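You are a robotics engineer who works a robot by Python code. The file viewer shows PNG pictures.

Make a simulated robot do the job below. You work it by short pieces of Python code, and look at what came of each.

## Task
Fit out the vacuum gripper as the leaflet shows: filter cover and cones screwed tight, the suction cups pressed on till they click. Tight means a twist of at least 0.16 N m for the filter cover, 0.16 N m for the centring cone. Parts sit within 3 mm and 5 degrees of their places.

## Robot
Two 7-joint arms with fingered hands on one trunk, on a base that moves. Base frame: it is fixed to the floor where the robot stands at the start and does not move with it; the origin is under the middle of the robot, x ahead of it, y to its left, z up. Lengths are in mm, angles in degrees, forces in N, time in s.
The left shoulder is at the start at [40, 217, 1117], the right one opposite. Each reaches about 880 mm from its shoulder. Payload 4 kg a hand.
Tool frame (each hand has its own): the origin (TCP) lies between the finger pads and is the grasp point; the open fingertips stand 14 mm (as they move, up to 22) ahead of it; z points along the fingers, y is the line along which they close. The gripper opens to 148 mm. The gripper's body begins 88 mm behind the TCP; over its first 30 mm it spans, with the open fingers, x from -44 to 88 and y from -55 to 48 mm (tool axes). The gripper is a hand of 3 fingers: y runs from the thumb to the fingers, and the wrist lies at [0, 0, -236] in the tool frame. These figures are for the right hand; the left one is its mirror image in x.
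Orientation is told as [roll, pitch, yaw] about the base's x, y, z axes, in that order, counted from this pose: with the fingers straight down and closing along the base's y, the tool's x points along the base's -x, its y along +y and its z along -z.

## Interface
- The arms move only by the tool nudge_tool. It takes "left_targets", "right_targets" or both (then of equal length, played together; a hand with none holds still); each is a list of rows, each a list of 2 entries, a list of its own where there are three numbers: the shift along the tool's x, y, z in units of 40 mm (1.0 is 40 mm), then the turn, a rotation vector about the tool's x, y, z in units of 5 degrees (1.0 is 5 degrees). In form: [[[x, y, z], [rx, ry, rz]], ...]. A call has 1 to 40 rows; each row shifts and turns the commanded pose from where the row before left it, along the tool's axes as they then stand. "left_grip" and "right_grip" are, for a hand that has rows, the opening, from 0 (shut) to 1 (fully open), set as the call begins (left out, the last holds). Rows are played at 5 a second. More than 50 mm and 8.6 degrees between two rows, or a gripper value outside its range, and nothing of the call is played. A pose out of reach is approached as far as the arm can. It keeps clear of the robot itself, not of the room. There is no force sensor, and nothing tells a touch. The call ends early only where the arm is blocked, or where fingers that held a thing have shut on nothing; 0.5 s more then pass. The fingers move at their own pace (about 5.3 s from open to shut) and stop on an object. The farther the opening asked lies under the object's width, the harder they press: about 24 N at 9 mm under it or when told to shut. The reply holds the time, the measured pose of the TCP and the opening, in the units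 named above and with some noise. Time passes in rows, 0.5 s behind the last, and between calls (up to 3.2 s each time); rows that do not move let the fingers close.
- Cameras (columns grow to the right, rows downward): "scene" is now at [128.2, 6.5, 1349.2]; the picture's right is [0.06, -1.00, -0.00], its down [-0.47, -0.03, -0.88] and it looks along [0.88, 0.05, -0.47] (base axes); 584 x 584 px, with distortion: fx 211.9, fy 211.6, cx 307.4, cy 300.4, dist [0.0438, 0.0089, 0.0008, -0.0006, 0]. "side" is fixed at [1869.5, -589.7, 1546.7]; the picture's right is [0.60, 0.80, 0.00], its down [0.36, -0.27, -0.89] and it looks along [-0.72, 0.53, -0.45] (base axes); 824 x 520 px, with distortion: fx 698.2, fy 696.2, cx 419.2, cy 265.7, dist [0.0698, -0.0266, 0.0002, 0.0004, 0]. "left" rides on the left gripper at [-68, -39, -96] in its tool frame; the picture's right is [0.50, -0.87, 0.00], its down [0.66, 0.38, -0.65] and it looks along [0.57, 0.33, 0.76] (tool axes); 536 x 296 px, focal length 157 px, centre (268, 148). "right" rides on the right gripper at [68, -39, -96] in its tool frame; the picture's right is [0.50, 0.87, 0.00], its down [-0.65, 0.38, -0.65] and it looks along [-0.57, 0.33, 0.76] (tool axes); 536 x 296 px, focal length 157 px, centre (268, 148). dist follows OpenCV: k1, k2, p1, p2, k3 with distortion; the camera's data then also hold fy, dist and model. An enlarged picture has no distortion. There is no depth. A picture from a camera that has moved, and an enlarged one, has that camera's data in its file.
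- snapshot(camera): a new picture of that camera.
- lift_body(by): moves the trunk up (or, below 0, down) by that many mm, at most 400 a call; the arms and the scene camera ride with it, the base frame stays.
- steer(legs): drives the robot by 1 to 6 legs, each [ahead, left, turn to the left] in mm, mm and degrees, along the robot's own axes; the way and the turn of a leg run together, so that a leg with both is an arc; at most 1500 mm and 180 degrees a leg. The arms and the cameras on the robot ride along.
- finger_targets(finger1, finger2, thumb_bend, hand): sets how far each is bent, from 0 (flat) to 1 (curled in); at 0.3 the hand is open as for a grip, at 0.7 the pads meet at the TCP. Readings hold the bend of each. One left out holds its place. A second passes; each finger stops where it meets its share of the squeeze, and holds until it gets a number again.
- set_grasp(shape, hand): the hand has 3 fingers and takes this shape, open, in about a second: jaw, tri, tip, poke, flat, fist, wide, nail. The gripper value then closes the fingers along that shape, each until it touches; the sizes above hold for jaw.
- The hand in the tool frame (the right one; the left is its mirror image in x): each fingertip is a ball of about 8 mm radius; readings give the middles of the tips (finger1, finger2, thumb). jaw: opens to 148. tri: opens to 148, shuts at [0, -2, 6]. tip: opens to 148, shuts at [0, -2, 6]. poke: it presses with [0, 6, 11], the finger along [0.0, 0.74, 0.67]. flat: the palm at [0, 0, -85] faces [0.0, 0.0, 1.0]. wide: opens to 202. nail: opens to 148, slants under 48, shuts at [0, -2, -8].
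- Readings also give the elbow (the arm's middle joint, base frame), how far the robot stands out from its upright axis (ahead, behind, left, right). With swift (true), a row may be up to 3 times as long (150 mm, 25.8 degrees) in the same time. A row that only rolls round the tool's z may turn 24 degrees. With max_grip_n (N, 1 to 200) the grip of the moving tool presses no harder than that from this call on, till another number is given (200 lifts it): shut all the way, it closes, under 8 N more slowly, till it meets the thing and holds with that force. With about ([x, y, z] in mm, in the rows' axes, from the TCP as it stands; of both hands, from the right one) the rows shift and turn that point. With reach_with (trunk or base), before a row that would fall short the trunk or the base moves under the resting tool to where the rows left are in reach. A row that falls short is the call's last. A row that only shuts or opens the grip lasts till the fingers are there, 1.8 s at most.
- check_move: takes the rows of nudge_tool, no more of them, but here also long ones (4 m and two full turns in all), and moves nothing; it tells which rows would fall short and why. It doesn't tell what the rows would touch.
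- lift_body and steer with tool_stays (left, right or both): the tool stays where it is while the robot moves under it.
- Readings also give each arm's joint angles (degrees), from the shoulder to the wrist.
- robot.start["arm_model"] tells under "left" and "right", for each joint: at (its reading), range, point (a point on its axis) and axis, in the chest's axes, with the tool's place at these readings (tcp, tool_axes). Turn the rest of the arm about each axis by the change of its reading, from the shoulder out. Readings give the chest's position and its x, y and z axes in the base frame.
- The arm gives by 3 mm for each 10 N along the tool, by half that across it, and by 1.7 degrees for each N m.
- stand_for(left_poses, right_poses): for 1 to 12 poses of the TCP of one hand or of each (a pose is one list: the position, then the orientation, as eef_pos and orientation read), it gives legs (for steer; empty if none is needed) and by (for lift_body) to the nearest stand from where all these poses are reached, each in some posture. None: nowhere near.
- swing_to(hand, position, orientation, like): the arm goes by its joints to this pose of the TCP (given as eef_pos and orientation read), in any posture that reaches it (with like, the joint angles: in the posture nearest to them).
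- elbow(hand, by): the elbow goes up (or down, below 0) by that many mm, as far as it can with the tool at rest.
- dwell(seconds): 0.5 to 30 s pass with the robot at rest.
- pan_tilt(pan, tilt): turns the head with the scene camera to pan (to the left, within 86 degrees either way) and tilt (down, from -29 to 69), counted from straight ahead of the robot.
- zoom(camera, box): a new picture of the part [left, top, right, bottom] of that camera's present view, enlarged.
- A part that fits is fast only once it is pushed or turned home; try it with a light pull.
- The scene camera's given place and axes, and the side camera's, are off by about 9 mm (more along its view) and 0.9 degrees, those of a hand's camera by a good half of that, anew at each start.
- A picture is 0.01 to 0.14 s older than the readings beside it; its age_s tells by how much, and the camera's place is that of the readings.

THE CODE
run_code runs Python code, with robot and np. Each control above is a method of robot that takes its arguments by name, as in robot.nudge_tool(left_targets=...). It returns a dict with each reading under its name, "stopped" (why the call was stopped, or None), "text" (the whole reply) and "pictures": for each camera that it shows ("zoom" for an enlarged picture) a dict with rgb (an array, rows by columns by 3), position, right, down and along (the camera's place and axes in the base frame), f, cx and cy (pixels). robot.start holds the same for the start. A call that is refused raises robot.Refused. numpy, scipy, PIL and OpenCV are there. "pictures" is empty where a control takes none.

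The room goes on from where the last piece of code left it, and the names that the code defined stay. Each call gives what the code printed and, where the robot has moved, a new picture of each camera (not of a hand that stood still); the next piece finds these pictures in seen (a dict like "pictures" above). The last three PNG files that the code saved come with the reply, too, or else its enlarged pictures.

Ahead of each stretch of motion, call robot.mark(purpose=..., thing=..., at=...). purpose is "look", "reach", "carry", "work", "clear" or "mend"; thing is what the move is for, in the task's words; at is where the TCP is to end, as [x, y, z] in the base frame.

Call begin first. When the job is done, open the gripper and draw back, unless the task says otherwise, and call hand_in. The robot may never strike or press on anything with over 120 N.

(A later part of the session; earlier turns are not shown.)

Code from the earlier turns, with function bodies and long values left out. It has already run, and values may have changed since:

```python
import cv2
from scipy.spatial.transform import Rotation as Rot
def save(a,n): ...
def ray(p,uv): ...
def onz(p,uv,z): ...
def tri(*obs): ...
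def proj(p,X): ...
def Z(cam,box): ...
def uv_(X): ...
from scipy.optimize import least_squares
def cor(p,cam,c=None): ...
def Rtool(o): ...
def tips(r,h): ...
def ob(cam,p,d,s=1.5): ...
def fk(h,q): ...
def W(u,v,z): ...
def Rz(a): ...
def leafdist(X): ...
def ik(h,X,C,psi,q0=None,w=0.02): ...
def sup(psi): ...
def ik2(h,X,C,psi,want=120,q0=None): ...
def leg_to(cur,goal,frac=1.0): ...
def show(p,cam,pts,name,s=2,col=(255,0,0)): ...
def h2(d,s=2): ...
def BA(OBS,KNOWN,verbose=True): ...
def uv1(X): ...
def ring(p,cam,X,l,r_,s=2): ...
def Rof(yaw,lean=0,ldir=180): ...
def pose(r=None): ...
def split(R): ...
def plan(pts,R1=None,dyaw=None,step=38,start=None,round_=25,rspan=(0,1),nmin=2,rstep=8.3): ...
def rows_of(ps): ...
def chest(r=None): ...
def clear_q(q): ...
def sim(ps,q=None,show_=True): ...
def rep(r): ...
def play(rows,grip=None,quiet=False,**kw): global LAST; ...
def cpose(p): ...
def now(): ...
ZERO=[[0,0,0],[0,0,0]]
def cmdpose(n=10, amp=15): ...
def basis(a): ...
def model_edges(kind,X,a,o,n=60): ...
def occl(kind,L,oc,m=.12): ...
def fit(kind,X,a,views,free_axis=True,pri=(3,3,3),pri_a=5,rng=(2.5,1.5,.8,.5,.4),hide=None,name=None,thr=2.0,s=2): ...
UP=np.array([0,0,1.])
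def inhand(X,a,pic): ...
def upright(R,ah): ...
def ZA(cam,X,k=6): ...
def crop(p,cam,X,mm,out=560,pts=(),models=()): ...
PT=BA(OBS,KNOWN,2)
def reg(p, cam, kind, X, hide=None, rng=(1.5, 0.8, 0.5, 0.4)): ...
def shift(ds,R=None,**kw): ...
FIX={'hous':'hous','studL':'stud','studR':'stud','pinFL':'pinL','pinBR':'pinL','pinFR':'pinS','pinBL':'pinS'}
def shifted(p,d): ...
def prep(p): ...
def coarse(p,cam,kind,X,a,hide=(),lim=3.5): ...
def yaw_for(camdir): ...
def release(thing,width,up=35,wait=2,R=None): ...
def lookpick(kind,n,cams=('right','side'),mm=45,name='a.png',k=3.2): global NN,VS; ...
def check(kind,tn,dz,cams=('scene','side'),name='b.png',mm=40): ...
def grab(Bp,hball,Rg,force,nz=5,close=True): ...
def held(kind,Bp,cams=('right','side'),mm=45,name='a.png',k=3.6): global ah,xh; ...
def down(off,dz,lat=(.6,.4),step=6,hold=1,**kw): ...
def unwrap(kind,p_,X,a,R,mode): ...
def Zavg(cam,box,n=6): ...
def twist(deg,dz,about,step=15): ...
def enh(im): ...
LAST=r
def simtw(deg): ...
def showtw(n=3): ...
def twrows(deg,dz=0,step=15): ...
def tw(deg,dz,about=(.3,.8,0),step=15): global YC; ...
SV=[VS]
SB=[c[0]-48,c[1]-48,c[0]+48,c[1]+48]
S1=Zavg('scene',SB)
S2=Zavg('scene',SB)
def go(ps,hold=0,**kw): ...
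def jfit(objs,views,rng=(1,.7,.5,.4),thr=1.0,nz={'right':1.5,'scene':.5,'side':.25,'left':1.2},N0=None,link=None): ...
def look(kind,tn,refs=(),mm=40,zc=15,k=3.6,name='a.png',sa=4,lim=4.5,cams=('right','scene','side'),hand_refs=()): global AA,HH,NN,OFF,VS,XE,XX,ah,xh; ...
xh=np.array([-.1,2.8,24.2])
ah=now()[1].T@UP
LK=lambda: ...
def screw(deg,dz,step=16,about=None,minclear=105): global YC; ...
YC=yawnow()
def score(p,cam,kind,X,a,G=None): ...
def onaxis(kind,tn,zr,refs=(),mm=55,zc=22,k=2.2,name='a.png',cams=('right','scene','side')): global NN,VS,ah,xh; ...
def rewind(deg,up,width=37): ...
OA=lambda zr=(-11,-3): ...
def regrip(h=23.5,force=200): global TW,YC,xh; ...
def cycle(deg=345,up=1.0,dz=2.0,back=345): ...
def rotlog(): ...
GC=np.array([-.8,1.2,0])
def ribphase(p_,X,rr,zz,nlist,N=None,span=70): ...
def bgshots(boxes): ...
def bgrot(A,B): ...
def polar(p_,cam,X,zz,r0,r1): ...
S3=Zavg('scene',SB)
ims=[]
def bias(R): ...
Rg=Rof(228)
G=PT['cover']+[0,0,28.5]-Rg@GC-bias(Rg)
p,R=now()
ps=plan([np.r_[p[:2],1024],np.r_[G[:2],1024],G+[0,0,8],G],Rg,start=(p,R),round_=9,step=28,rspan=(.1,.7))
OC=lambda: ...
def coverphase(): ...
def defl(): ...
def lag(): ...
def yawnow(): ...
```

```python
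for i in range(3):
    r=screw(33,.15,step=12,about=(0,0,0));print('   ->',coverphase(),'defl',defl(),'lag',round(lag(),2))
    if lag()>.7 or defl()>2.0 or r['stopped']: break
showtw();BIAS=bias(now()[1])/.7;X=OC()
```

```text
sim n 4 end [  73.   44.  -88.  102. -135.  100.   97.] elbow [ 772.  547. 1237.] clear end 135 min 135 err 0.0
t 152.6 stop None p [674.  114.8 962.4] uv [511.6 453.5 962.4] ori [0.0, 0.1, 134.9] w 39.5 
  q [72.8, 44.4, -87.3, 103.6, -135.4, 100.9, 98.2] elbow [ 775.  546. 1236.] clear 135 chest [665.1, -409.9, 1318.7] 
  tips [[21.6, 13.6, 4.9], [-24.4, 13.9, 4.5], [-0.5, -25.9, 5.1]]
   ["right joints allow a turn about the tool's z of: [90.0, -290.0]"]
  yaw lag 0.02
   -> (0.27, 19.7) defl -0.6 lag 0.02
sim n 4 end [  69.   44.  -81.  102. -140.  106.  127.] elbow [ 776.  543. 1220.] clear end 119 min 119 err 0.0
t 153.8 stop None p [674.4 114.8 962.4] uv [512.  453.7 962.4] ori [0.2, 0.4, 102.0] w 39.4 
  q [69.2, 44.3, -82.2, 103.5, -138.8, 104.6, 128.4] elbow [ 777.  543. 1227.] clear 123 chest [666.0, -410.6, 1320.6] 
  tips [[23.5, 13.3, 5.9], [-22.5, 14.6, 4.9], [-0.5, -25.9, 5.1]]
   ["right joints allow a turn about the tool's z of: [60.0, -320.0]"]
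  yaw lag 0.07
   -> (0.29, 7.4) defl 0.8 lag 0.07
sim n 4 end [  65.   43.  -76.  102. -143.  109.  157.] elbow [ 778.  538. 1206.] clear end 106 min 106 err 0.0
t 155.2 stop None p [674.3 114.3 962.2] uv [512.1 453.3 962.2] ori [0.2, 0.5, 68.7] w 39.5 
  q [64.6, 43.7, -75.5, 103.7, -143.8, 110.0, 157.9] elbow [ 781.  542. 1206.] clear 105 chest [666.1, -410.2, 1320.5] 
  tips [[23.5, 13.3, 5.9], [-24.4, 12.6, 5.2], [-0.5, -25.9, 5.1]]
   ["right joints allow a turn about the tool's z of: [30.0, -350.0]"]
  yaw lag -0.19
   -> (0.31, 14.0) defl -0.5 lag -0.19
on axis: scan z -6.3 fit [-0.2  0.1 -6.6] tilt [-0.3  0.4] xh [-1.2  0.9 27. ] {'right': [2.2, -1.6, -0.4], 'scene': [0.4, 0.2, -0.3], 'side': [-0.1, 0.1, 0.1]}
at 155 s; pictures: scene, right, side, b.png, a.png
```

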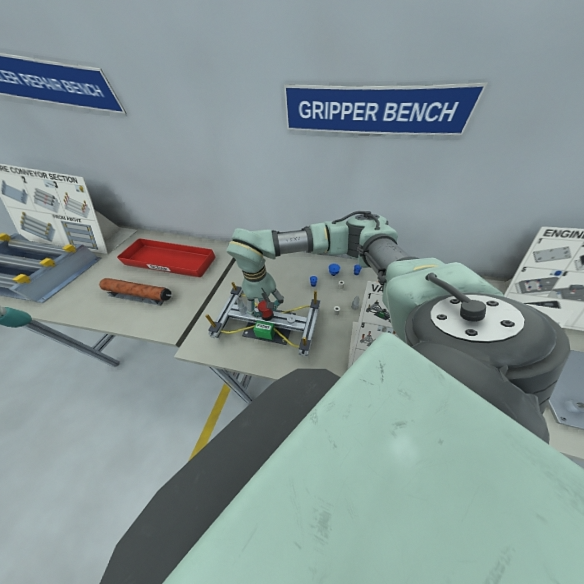

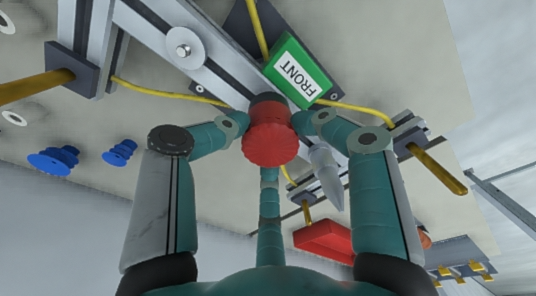

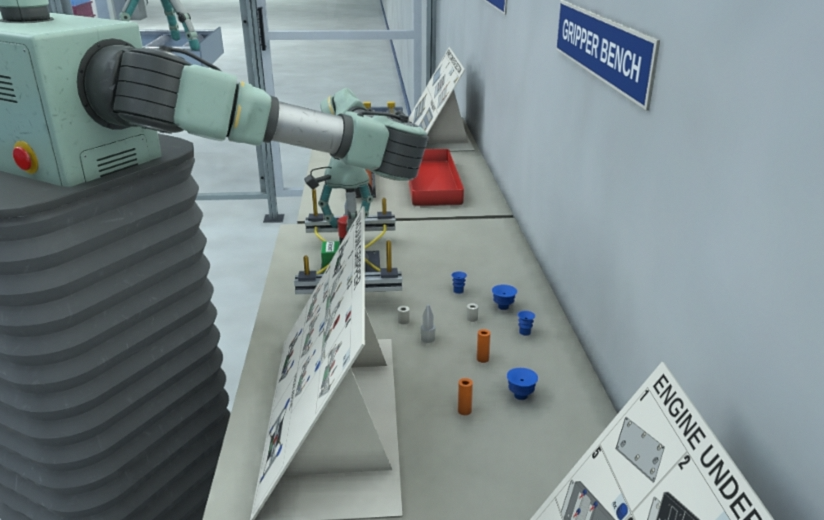

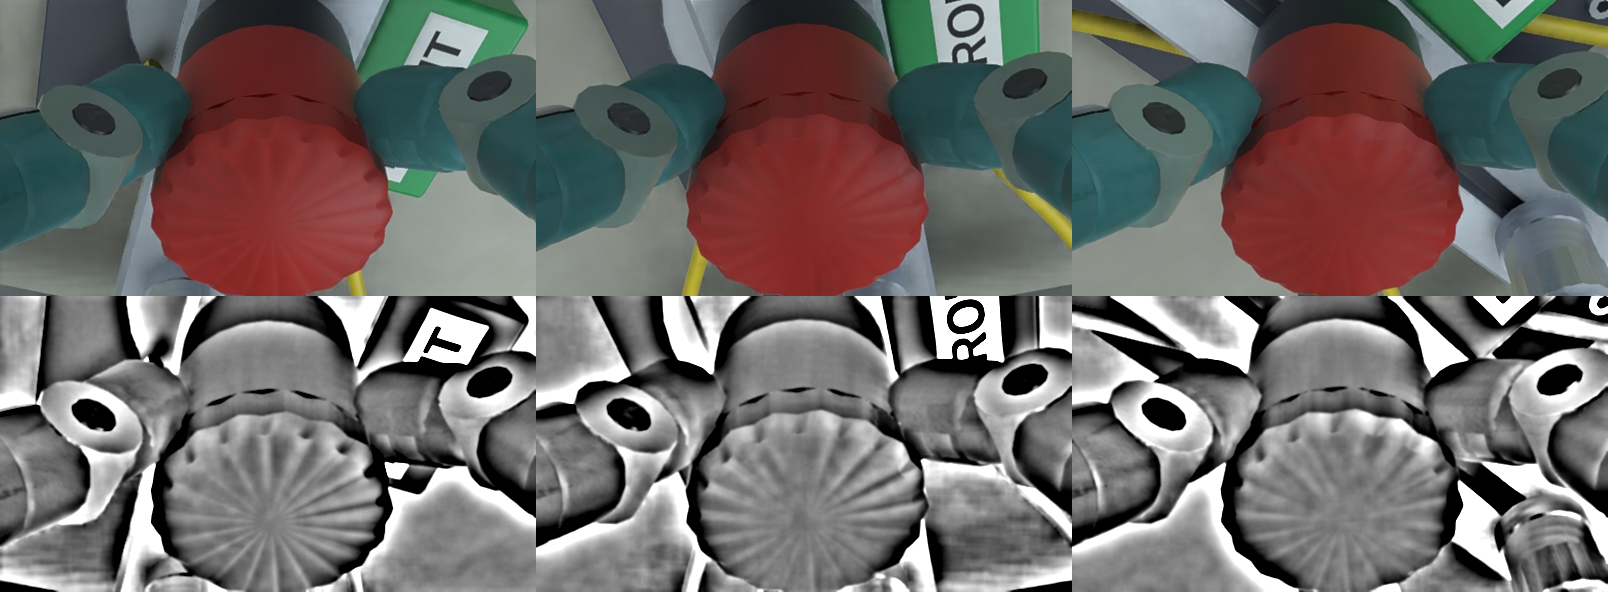

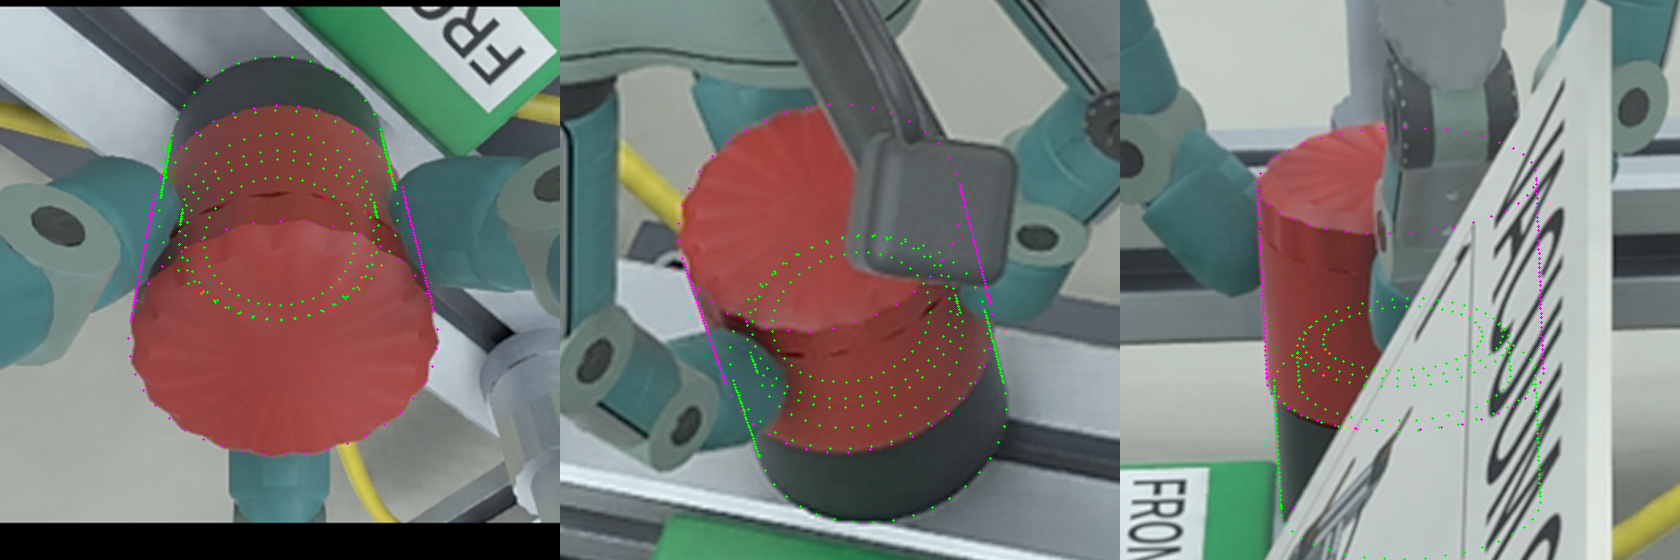

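```python
r=rewind(200,0.3,width=53);BIAS=bias(now()[1])/.7;X=OC();assert np.linalg.norm(xh[:2]-GC[:2])<3.5
r=regrip(27.5);print(coverphase())
for i in range(5):
    r=screw(23,.1,step=8.3,about=(0,0,0));print('   ->',coverphase(),'defl',defl(),'lag',round(lag(),2))
    if lag()>.7 or defl()>2.0 or r['stopped']: break
showtw();BIAS=bias(now()[1])/.7;X=OC()
```

```text
sim n 11 end [  88.   42. -110.  101. -120.   82.  -26.] elbow [ 751.  549. 1299.] clear end 191 min 110 err 0.0
t 159.7 stop None p [672.5 118.  964.8] uv [508.7 455.5 964.8] ori [-0.1, 0.0, -91.1] w 53.4 
  q [87.3, 42.5, -109.3, 102.6, -120.9, 82.5, -26.1] elbow [ 754.  547. 1304.] clear 195 chest [664.0, -409.8, 1325.5] 
  tips [[28.8, 17.5, 6.2], [-29.4, 16.6, 5.4], [-0.5, -33.9, 6.2]]
   ["right joints allow a turn about the tool's z of: [230.0, -150.0]"]
on axis: scan z -6.6 fit [-0. -0. -6.] tilt [ 0.6 -0.2] xh [-3.1  2.2 28.7] {'right': [-0.7, -1.8, 1.6], 'scene': [0.6, 0.2, -0.1], 'side': [-0.0, 0.1, 0.1]}
t 160.8 stop None p [675.  115.5 962.2] uv [512.1 454.7 962.2] ori [-0.1, 0.0, -91.1] w 41.2 
  q [87.0, 42.7, -109.4, 103.2, -121.3, 82.4, -25.6] elbow [ 759.  550. 1301.] clear 193 chest [664.1, -409.7, 1325.5] 
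  tips [[22.7, 12.8, 5.3], [-24.5, 14.1, 5.4], [0.2, -26.5, 4.2]]
   ["right joints allow a turn about the tool's z of: [230.0, -150.0]"]
(0.27, 13.2)
sim n 3 end [  84.   43. -106.  102. -123.   85.   -5.] elbow [ 757.  550. 1290.] clear end 184 min 184 err 0.0
t 162.7 stop None p [674.9 115.8 962. ] uv [511.9 454.9 962. ] ori [0.1, 0.1, -114.2] w 41.4 
  q [84.6, 43.1, -105.8, 103.0, -123.6, 85.3, -3.9] elbow [ 761.  547. 1292.] clear 185 chest [664.2, -409.8, 1325.5] 
  tips [[22.7, 12.8, 5.3], [-24.5, 14.1, 5.4], [0.1, -25.9, 5.6]]
   ["right joints allow a turn about the tool's z of: [200.0, -180.0]"]
  yaw lag -0.14
   -> (0.26, 9.4) defl 0.1 lag -0.14
sim n 3 end [  82.   43. -102.  102. -126.   88.   17.] elbow [ 760.  549. 1279.] clear end 175 min 175 err 0.0
t 164.0 stop None p [675.1 115.8 961.9] uv [512.  455.  961.9] ori [0.0, 0.4, -137.3] w 41.4 
  q [82.3, 43.4, -102.3, 103.2, -126.4, 88.6, 17.8] elbow [ 764.  551. 1280.] clear 177 chest [664.2, -409.5, 1325.5] 
  tips [[22.7, 12.8, 5.3], [-22.2, 13.9, 4.6], [0.1, -25.9, 5.6]]
   ["right joints allow a turn about the tool's z of: [180.0, -200.0]"]
  yaw lag -0.26
   -> (0.28, 6.4) defl 0.6 lag -0.26
sim n 3 end [  79.   43.  -99.  102. -128.   91.   38.] elbow [ 762.  549. 1269.] clear end 166 min 166 err 0.0
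t 165.3 stop None p [674.5 116.5 962.2] uv [511.2 455.2 962.2] ori [0.3, 0.2, -160.3] w 41.2 
  q [79.6, 43.7, -98.3, 102.7, -128.2, 91.6, 38.3] elbow [ 769.  549. 1270.] clear 165 chest [664.8, -410.3, 1324.1] 
  tips [[22.7, 12.8, 5.3], [-23.4, 13.9, 4.9], [0.1, -25.9, 5.6]]
   ["right joints allow a turn about the tool's z of: [160.0, -220.0]"]
  yaw lag -0.22
   -> (0.3, 3.2) defl 0.3 lag -0.22
sim n 3 end [  77.   44.  -94.  101. -130.   94.   59.] elbow [ 767.  548. 1257.] clear end 155 min 155 err 0.0
t 166.5 stop None p [674.7 116.3 962. ] uv [511.4 455.2 962. ] ori [-0.1, 0.0, 176.7] w 41.2 
  q [76.8, 44.0, -94.3, 102.9, -131.3, 94.8, 59.9] elbow [ 771.  550. 1259.] clear 155 chest [665.1, -410.7, 1324.1] 
  tips [[22.7, 12.8, 5.3], [-23.4, 13.9, 4.9], [0.1, -25.9, 5.6]]
   ["right joints allow a turn about the tool's z of: [140.0, -240.0]"]
  yaw lag -0.21
   -> (0.31, 0.3) defl 0.3 lag -0.21
sim n 3 end [  74.   44.  -90.  102. -134.   98.   80.] elbow [ 770.  546. 1246.] clear end 144 min 144 err 0.0
t 167.8 stop None p [674.6 116.  962. ] uv [511.5 454.9 962. ] ori [0.1, 0.2, 153.8] w 41.2 
  q [74.1, 44.0, -90.2, 102.8, -133.9, 98.3, 80.7] elbow [ 769.  547. 1249.] clear 144 chest [665.3, -410.5, 1324.1] 
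  tips [[22.7, 12.8, 5.3], [-22.8, 13.8, 4.5], [0.1, -25.9, 5.6]]
   ["right joints allow a turn about the tool's z of: [110.0, -270.0]"]
  yaw lag -0.16
   -> (0.3, 17.6) defl 0.4 lag -0.16
on axis: scan z -7.7 fit [-0.1 -0.  -7. ] tilt [-0.1  0.1] xh [-0.5  1.3 26.7] {'right': [0.7, 0.7, 1.4], 'scene': [0.3, 0.2, -0.2], 'side': [-0.1, 0.1, 0.1]}
at 168 s; pictures: scene, right, side, b.png, a.png
```

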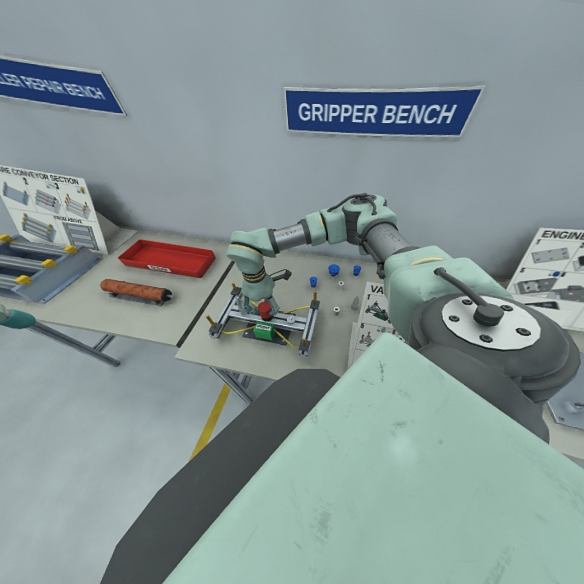

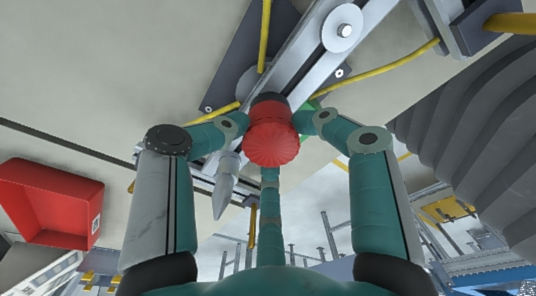

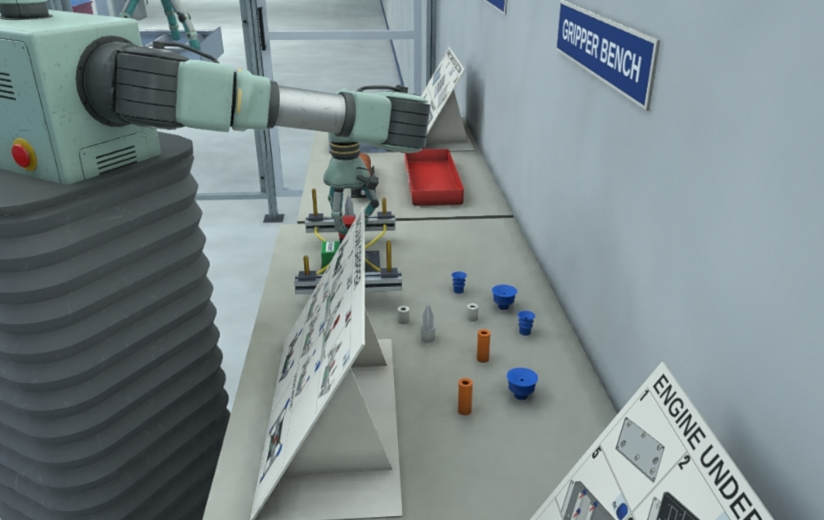

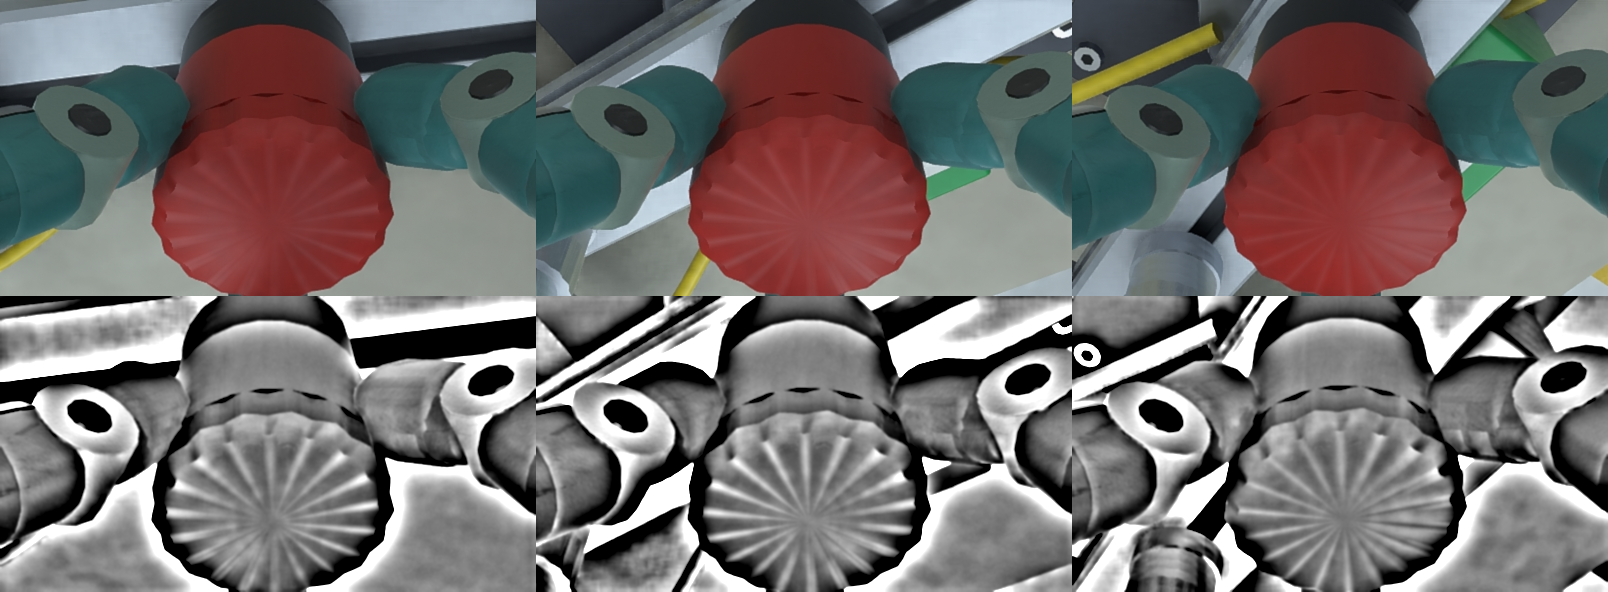

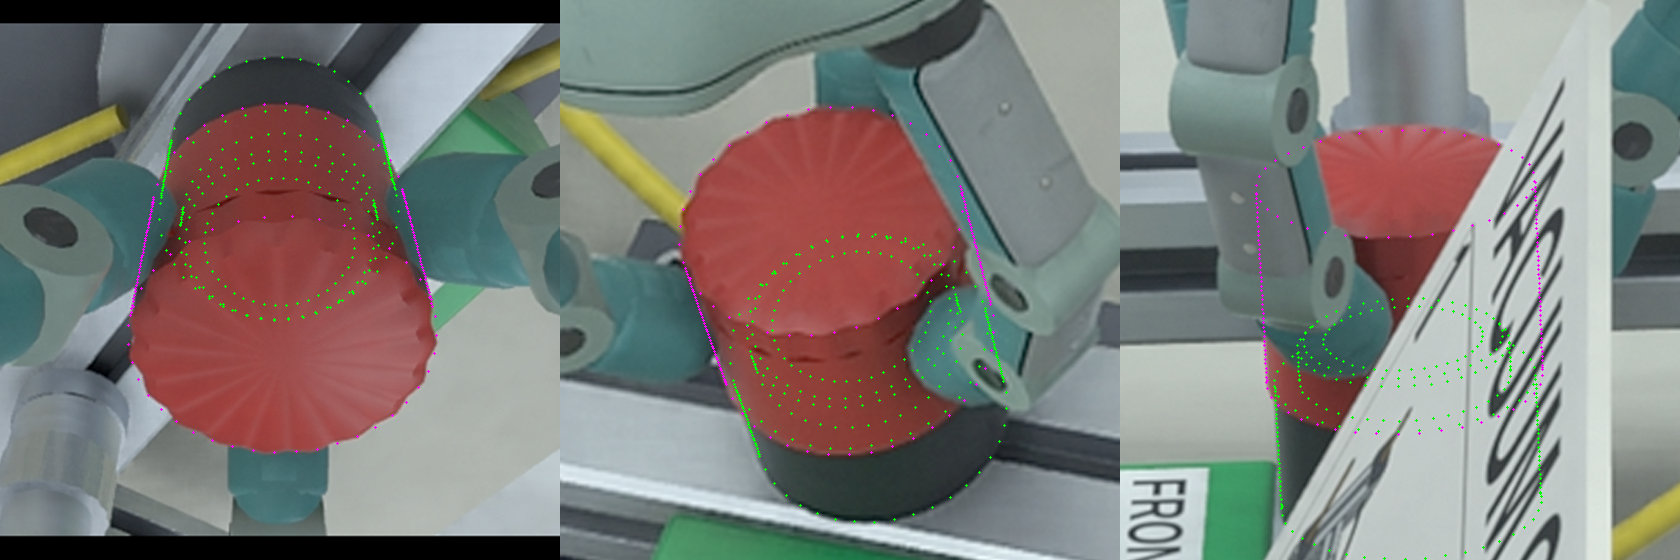

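```python
PT['cover']=PT['hous']+[0,0,-7.3]
for dg in (53,37):
    r=screw(dg,.2,step=13,about=(0,0,0),minclear=98);print('   ->',coverphase(),'defl',defl(),'lag',round(lag(),2))
    if lag()>.6 or defl()>2.0 or r['stopped']: break
showtw();BIAS=bias(now()[1])/.7;X=OC()
```

```text
sim n 6 end [  67.   43.  -80.  102. -141.  106.  128.] elbow [ 776.  540. 1218.] clear end 118 min 118 err 0.0
t 169.4 stop None p [674.2 116.1 961.4] uv [511.1 454.7 961.4] ori [0.2, 0.3, 101.0] w 41.3 
  q [68.1, 44.0, -81.4, 102.9, -139.7, 104.8, 128.9] elbow [ 780.  542. 1224.] clear 122 chest [664.8, -410.3, 1324.1] 
  tips [[22.7, 12.8, 5.3], [-22.8, 13.8, 4.5], [0.4, -27.0, 5.1]]
   ["right joints allow a turn about the tool's z of: [60.0, -320.0]"]
  yaw lag 0.09
   -> (0.27, 4.9) defl 0.4 lag 0.09
sim n 4 end [  63.   43.  -74.  102. -145.  110.  161.] elbow [ 780.  536. 1202.] clear end 102 min 102 err 0.0
t 170.7 stop None p [674.4 116.6 961.2] uv [511.  455.3 961.2] ori [0.3, 0.1, 64.3] w 41.2 
  q [63.0, 43.3, -73.9, 103.2, -145.6, 110.7, 161.2] elbow [ 781.  538. 1204.] clear 102 chest [664.6, -410.5, 1324.1] 
  tips [[24.5, 11.1, 5.3], [-22.2, 14.4, 4.0], [0.4, -27.0, 5.1]]
   ["right joints allow a turn about the tool's z of: [20.0, -360.0]"]
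  yaw lag 0.41
   -> (0.33, 12.2) defl 2.0 lag 0.41
on axis: scan z -7.7 fit [-0.2  0.1 -7.7] tilt [-0.2  0.4] xh [-0.   0.7 27.2] {'right': [0.4, -2.0, 0.7], 'scene': [0.3, 0.3, -0.3], 'side': [-0.0, 0.2, 0.0]}
at 171 s; pictures: scene, right, side, b.png, a.png
```

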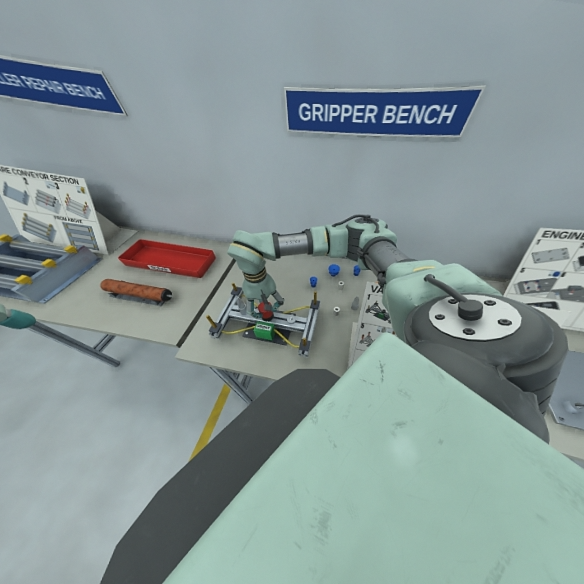

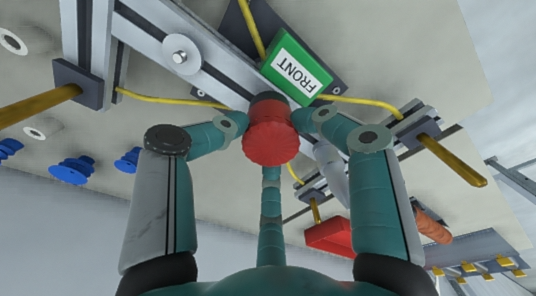

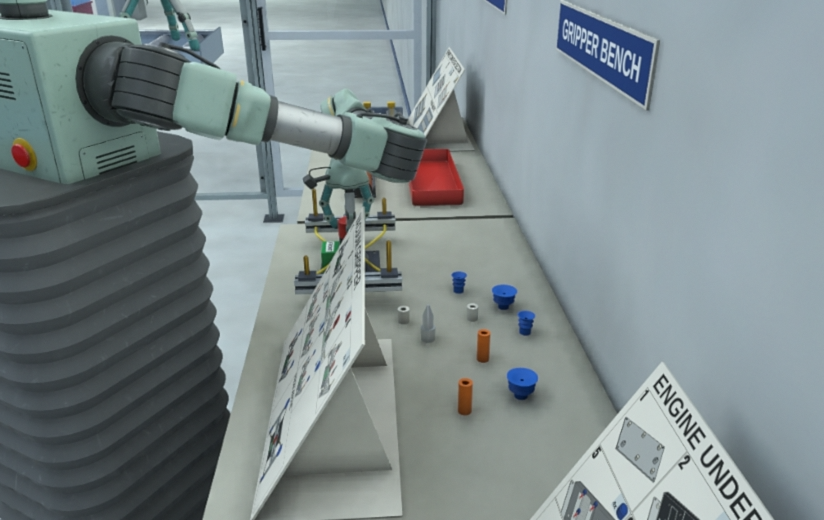

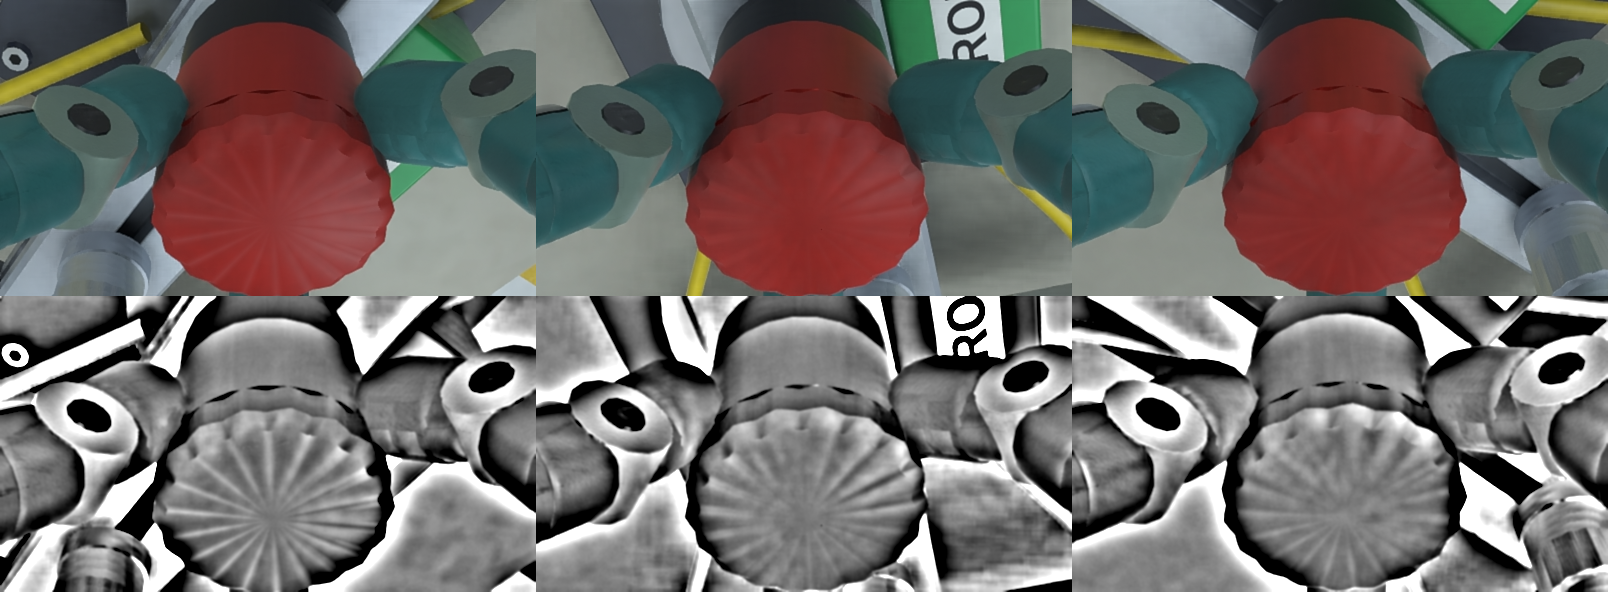

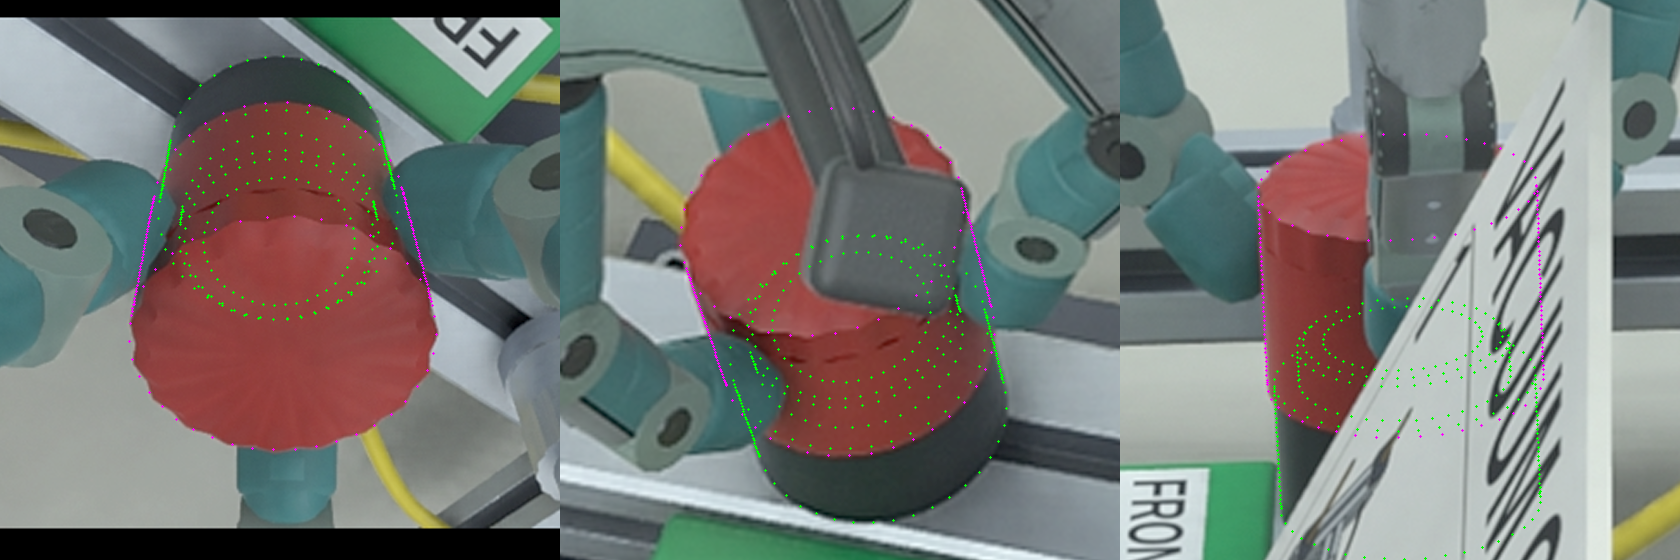

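```python
r=screw(9,0,step=5,about=(0,0,0),minclear=95);print('   ->',coverphase(),'defl',defl(),'lag',round(lag(),2));showtw()
```

```text
sim n 1 end [  62.   43.  -72.  102. -147.  112.  168.] elbow [ 782.  534. 1197.] clear end 97 min 97 err 0.0
t 171.9 stop None p [674.1 116.4 961.2] uv [510.9 454.9 961.2] ori [0.3, 0.1, 56.0] w 41.3 
  q [61.9, 42.9, -72.3, 103.1, -147.2, 112.4, 168.5] elbow [ 783.  533. 1198.] clear 99 chest [666.6, -409.7, 1325.7] 
  tips [[25.3, 10.3, 5.4], [-20.7, 16.0, 5.0], [0.4, -27.0, 5.1]]
   ["right joints allow a turn about the tool's z of: [10.0, -360.0]"]
  yaw lag 1.05
   -> (0.34, 9.3) defl 3.6 lag 1.05
at 172 s; pictures: scene, right, side, b.png
```

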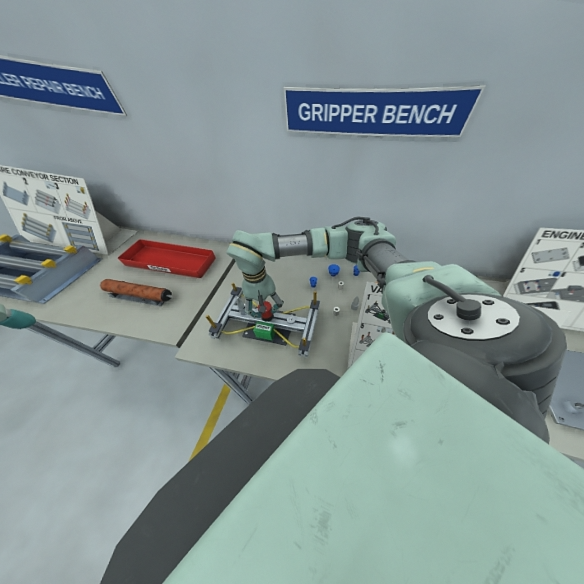

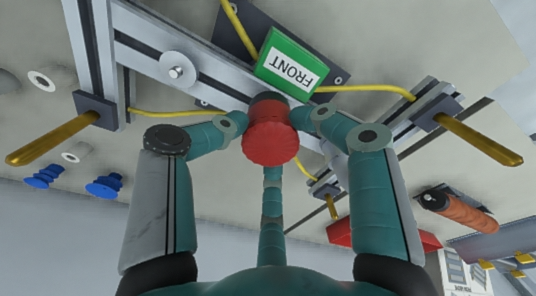

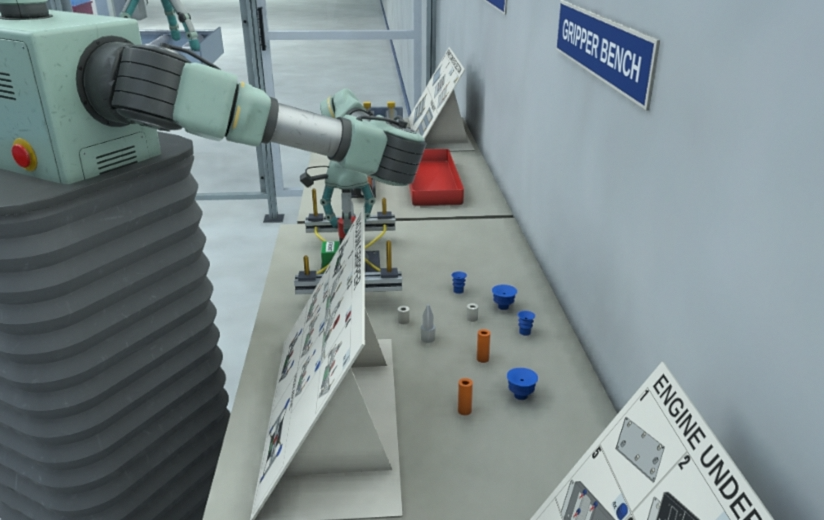

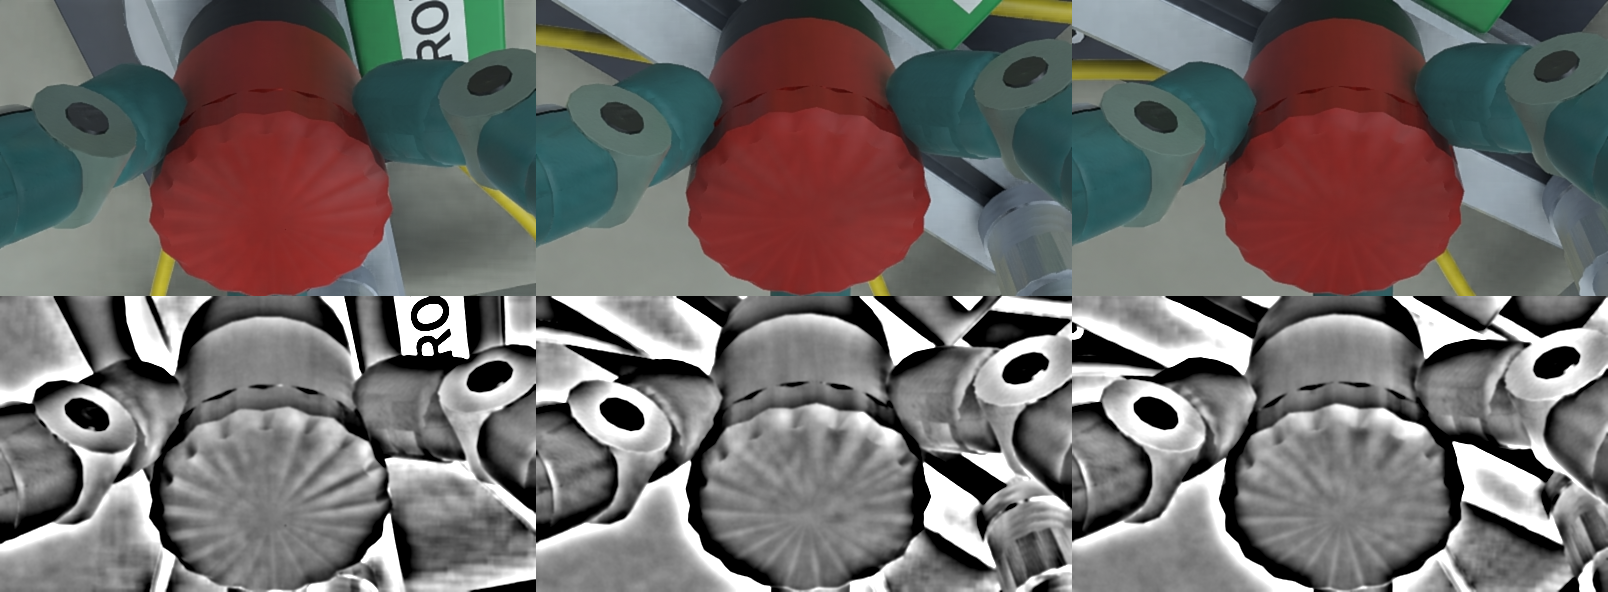

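```python
PT['cover']=PT['hous']+[0,0,-7.6]
r=release('filter cover',56,30);print('lag after release',lag())
Rg=Rof(yaw_for(185));B=PT['cone2']-[0,0,72];G=B+[0,0,25]
p,R=now();ps=plan([W(535,485,1040),W(640,590,1060),G+W(-20,10,150),G+[0,0,68]],Rg,start=(p,R),dyaw=247,rspan=(0,.7),round_=20,rstep=18);q=sim(ps)
q=sim(plan([G],Rg,start=ps[-1]),q);g2=PT['studR']+[0,0,30]
q=sim(plan([G+[0,0,110],W(700,570,1045),g2+W(10,10,75),g2],Rof(405),start=(G,Rg),dyaw=100),q)
q=sim([(g2-[0,0,14],Rof(405-a)) for a in np.linspace(0,345,36)],q)
```

```text
lag after release -0.11022885453280651
sim n 19 end [  87.   88. -116.  110. -122.   74.  -95.] elbow [1043.  527. 1310.] clear end 109 min 109 err 0.0
sim n 4 end [  79.   82. -121.  103. -119.   58.  -87.] elbow [1009.  542. 1295.] clear end 103 min 103 err 0.0
sim n 15 end [  88.   54. -113.  117. -127.   81. -157.] elbow [ 828.  566. 1303.] clear end 165 min 106 err 0.0
sim n 35 end [  39.   48.  -48.  116. -164.  128.  151.] elbow [ 865.  516. 1135.] clear end 34 min 34 err 6.5
at 175 s; pictures: scene, right, side
```

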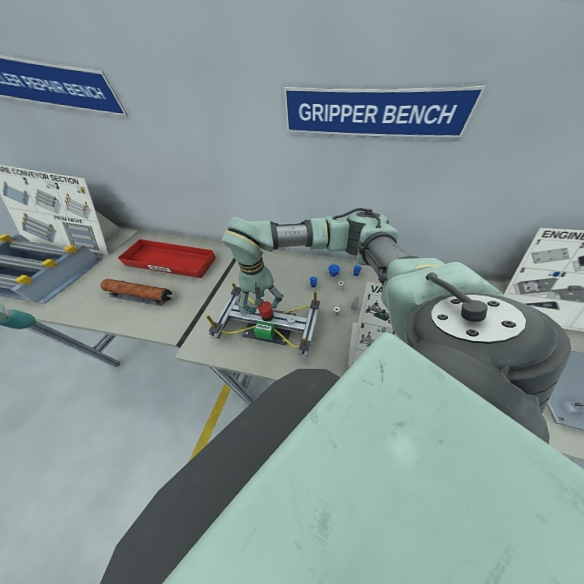

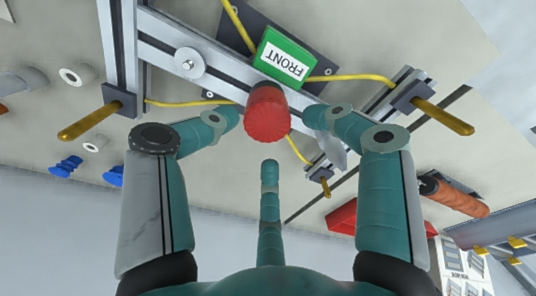

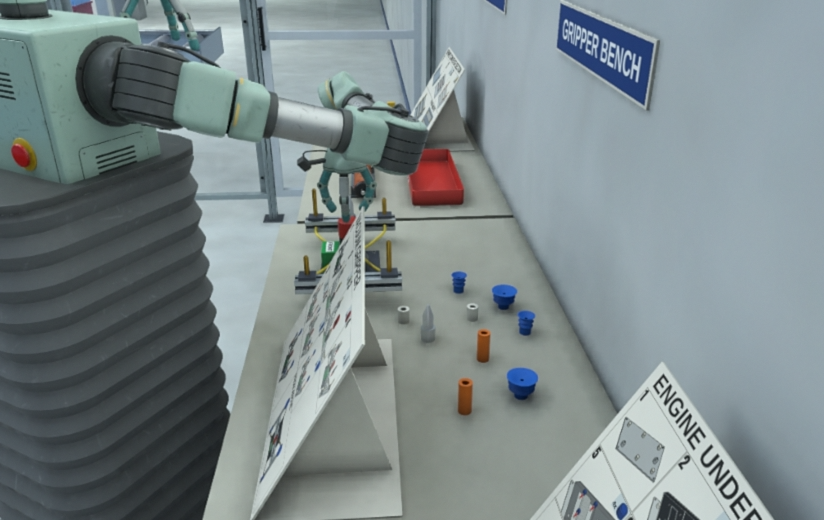

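```python
robot.mark(purpose='reach',thing='centring cone',at=G.round().tolist())
r=go(ps,1,grip=46/148)
Bp=lookpick('cone','cone2',('right','side','scene'))
```

```text
t 179.7 stop None p [999.   80.3 943. ] uv [805.8 595.9 943. ] ori [0.1, -0.2, -56.7] w 47.0 
  q [81.0, 88.9, -109.4, 110.9, -122.4, 75.1, -94.9] elbow [1047.  526. 1308.] clear 108 chest [667.0, -410.7, 1324.4] 
  tips [[25.7, 15.1, 5.6], [-27.6, 15.5, 5.7], [-0.2, -31.5, 4.6]]
   ["right joints allow a turn about the tool's z of: [260.0, -70.0]"]
  off goal [-1.7  0.4 -0.1] [-0.4  1.3  0.4]
part at [806.  594.5 849.5] vs map [-0.2 -0.1 -0. ] cam {'right': [-0.5, -1.6, 0.5], 'scene': [0.1, 0.0, -0.0], 'side': [0.0, 0.0, 0.0]}
at 180 s; pictures: scene, right, side, a.png
```

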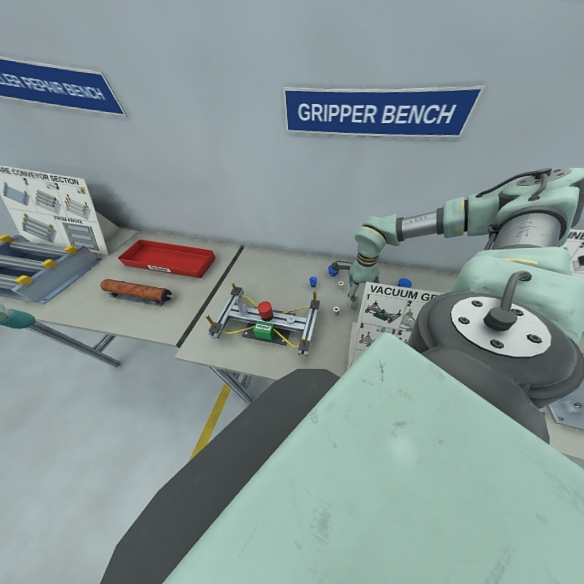

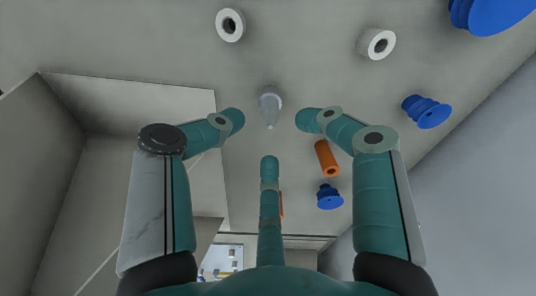

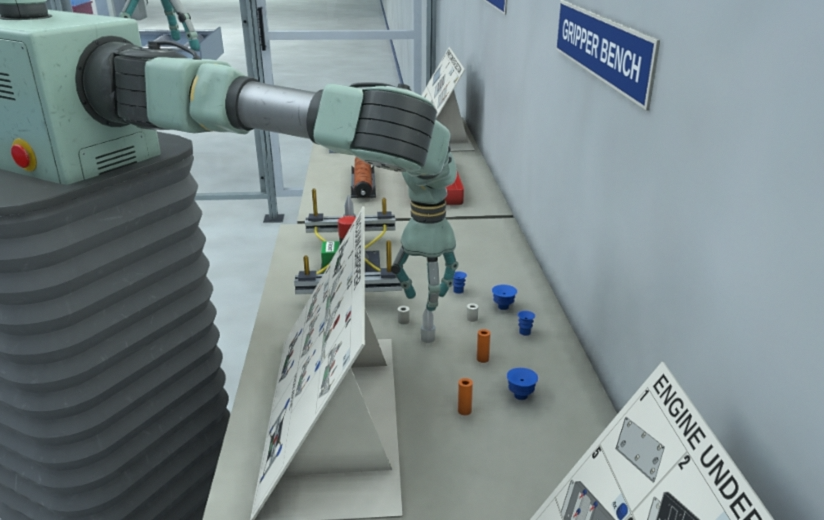

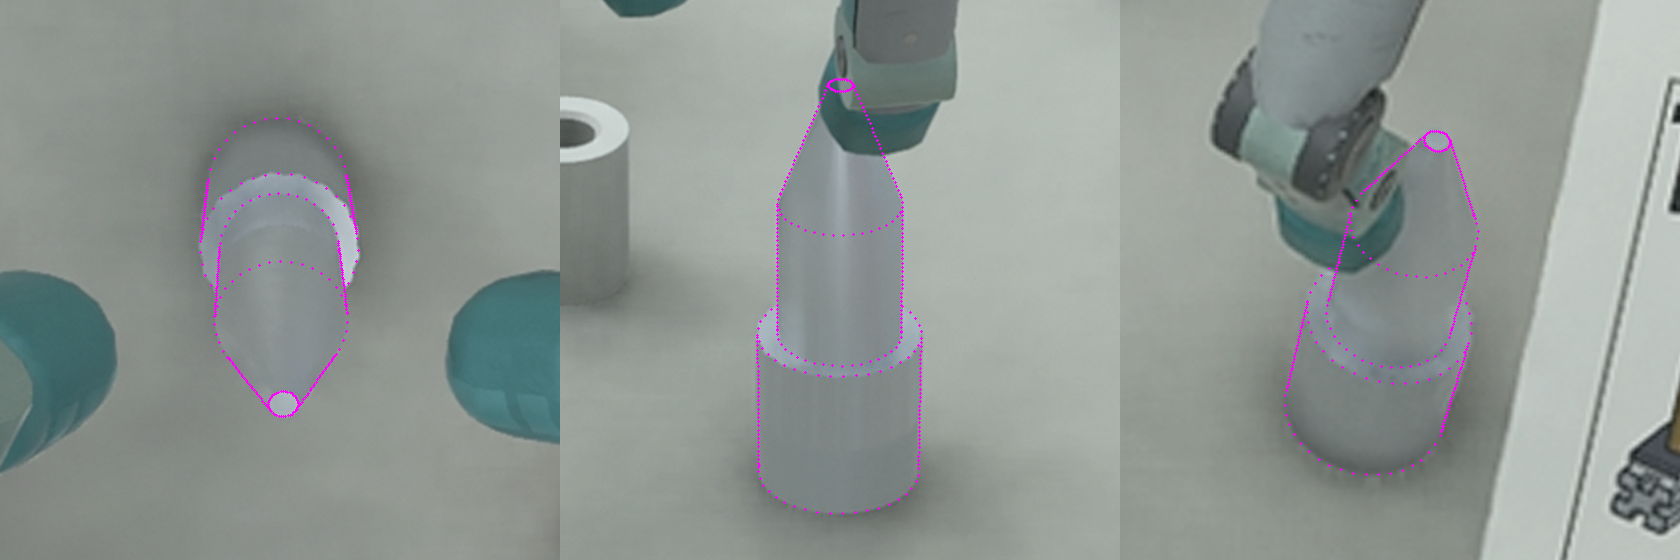

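```python
def grab(Bp,hball,Rg,force,nz=4):
    G=Bp-Rg@GC+[0,0,hball+5.5];p,R=now();d=G-p
    r=go(plan([p+d*[.8,.8,.35],G],Rg,start=(p,R),step=20,round_=6),0,quiet=True)
    p,R=now();e=G-(p+pose()[0])/2
    if r['stopped'] or np.linalg.norm(e)>5: rep(r);raise RuntimeError('off')
    return play([[(R.T@e*.7/40).tolist(),[0,0,0]]]+[ZERO]*nz,grip=0,max_grip_n=force)
r=grab(Bp,18,Rg,200)
held('cone',Bp,('right','side','scene'),k=2.4)
def swivel(q,dz):
    # model only: the posture after the elbow has risen by dz
    q=np.array(q,float);P0_,t0,R0_=fk('right',q)
    def f(x):
        P,t,R=fk('right',x);return np.r_[t-t0,300*Rot.from_matrix(R@R0_.T).as_rotvec(),P[3][2]-P0_[3][2]-dz]
    return least_squares(f,q).x
p,R=now();Rp=upright(Rof(412),ah);goal=PT['studR']+[0,0,9]-Rp@xh-bias(Rp)
ps=plan([p+[0,0,120],W(705,560,1055),goal+W(8,8,85),goal],Rp,start=(p,R),dyaw=100,rspan=(.4,.92),round_=16,rstep=12);q=sim(ps)
for dz in (60,75,90):
    q2=swivel(q,dz);print(dz,q2.round());sim([(goal-[0,0,15],Rz(-a)@Rp) for a in np.linspace(0,345,36)],q2)
```

```text
off goal [2.2 1.9 1.9] [2.2 2.  3.1]
t 182.8 stop None p [998.7  80.4 871.5] uv [805.5 595.9 871.5] ori [-0.3, 0.2, -56.9] w 22.9 
  q [78.0, 82.3, -120.4, 103.4, -119.2, 57.6, -87.2] elbow [1011.  540. 1298.] clear 103 chest [667.0, -410.4, 1324.8] 
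  tips [[15.2, 9.5, 4.9], [-16.1, 9.2, 5.2], [0.0, -17.6, 5.2]]
   ["right joints allow a turn about the tool's z of: [260.0, -80.0]"]
held at [804.7 594.  848.9] xh [-1.6  0.9 21.7] axis in hand [-0.6 -0.1] cam {'right': [-3.0, -2.4, -0.8], 'scene': [0.2, 0.6, 0.5], 'side': [0.1, -0.1, -0.1]}
sim n 17 end [  89.   53. -115.  117. -127.   80. -163.] elbow [ 823.  567. 1307.] clear end 168 min 108 err 0.0
60 [ 104.   46. -137.  117. -116.   62. -153.]
sim n 35 end [  58.   54.  -75.  116. -146.  106.  164.] elbow [ 856.  549. 1204.] clear end 92 min 92 err 0.0
75 [ 107.   43. -142.  117. -114.   57. -151.]
sim n 35 end [  62.   55.  -82.  116. -143.  101.  168.] elbow [ 852.  554. 1219.] clear end 104 min 104 err 0.0
90 [ 109.   40. -148.  117. -111.   52. -148.]
sim n 35 end [  67.   55.  -88.  116. -140.   97.  171.] elbow [ 848.  558. 1234.] clear end 116 min 116 err 0.0
at 183 s; pictures: scene, right, side, a.png
```

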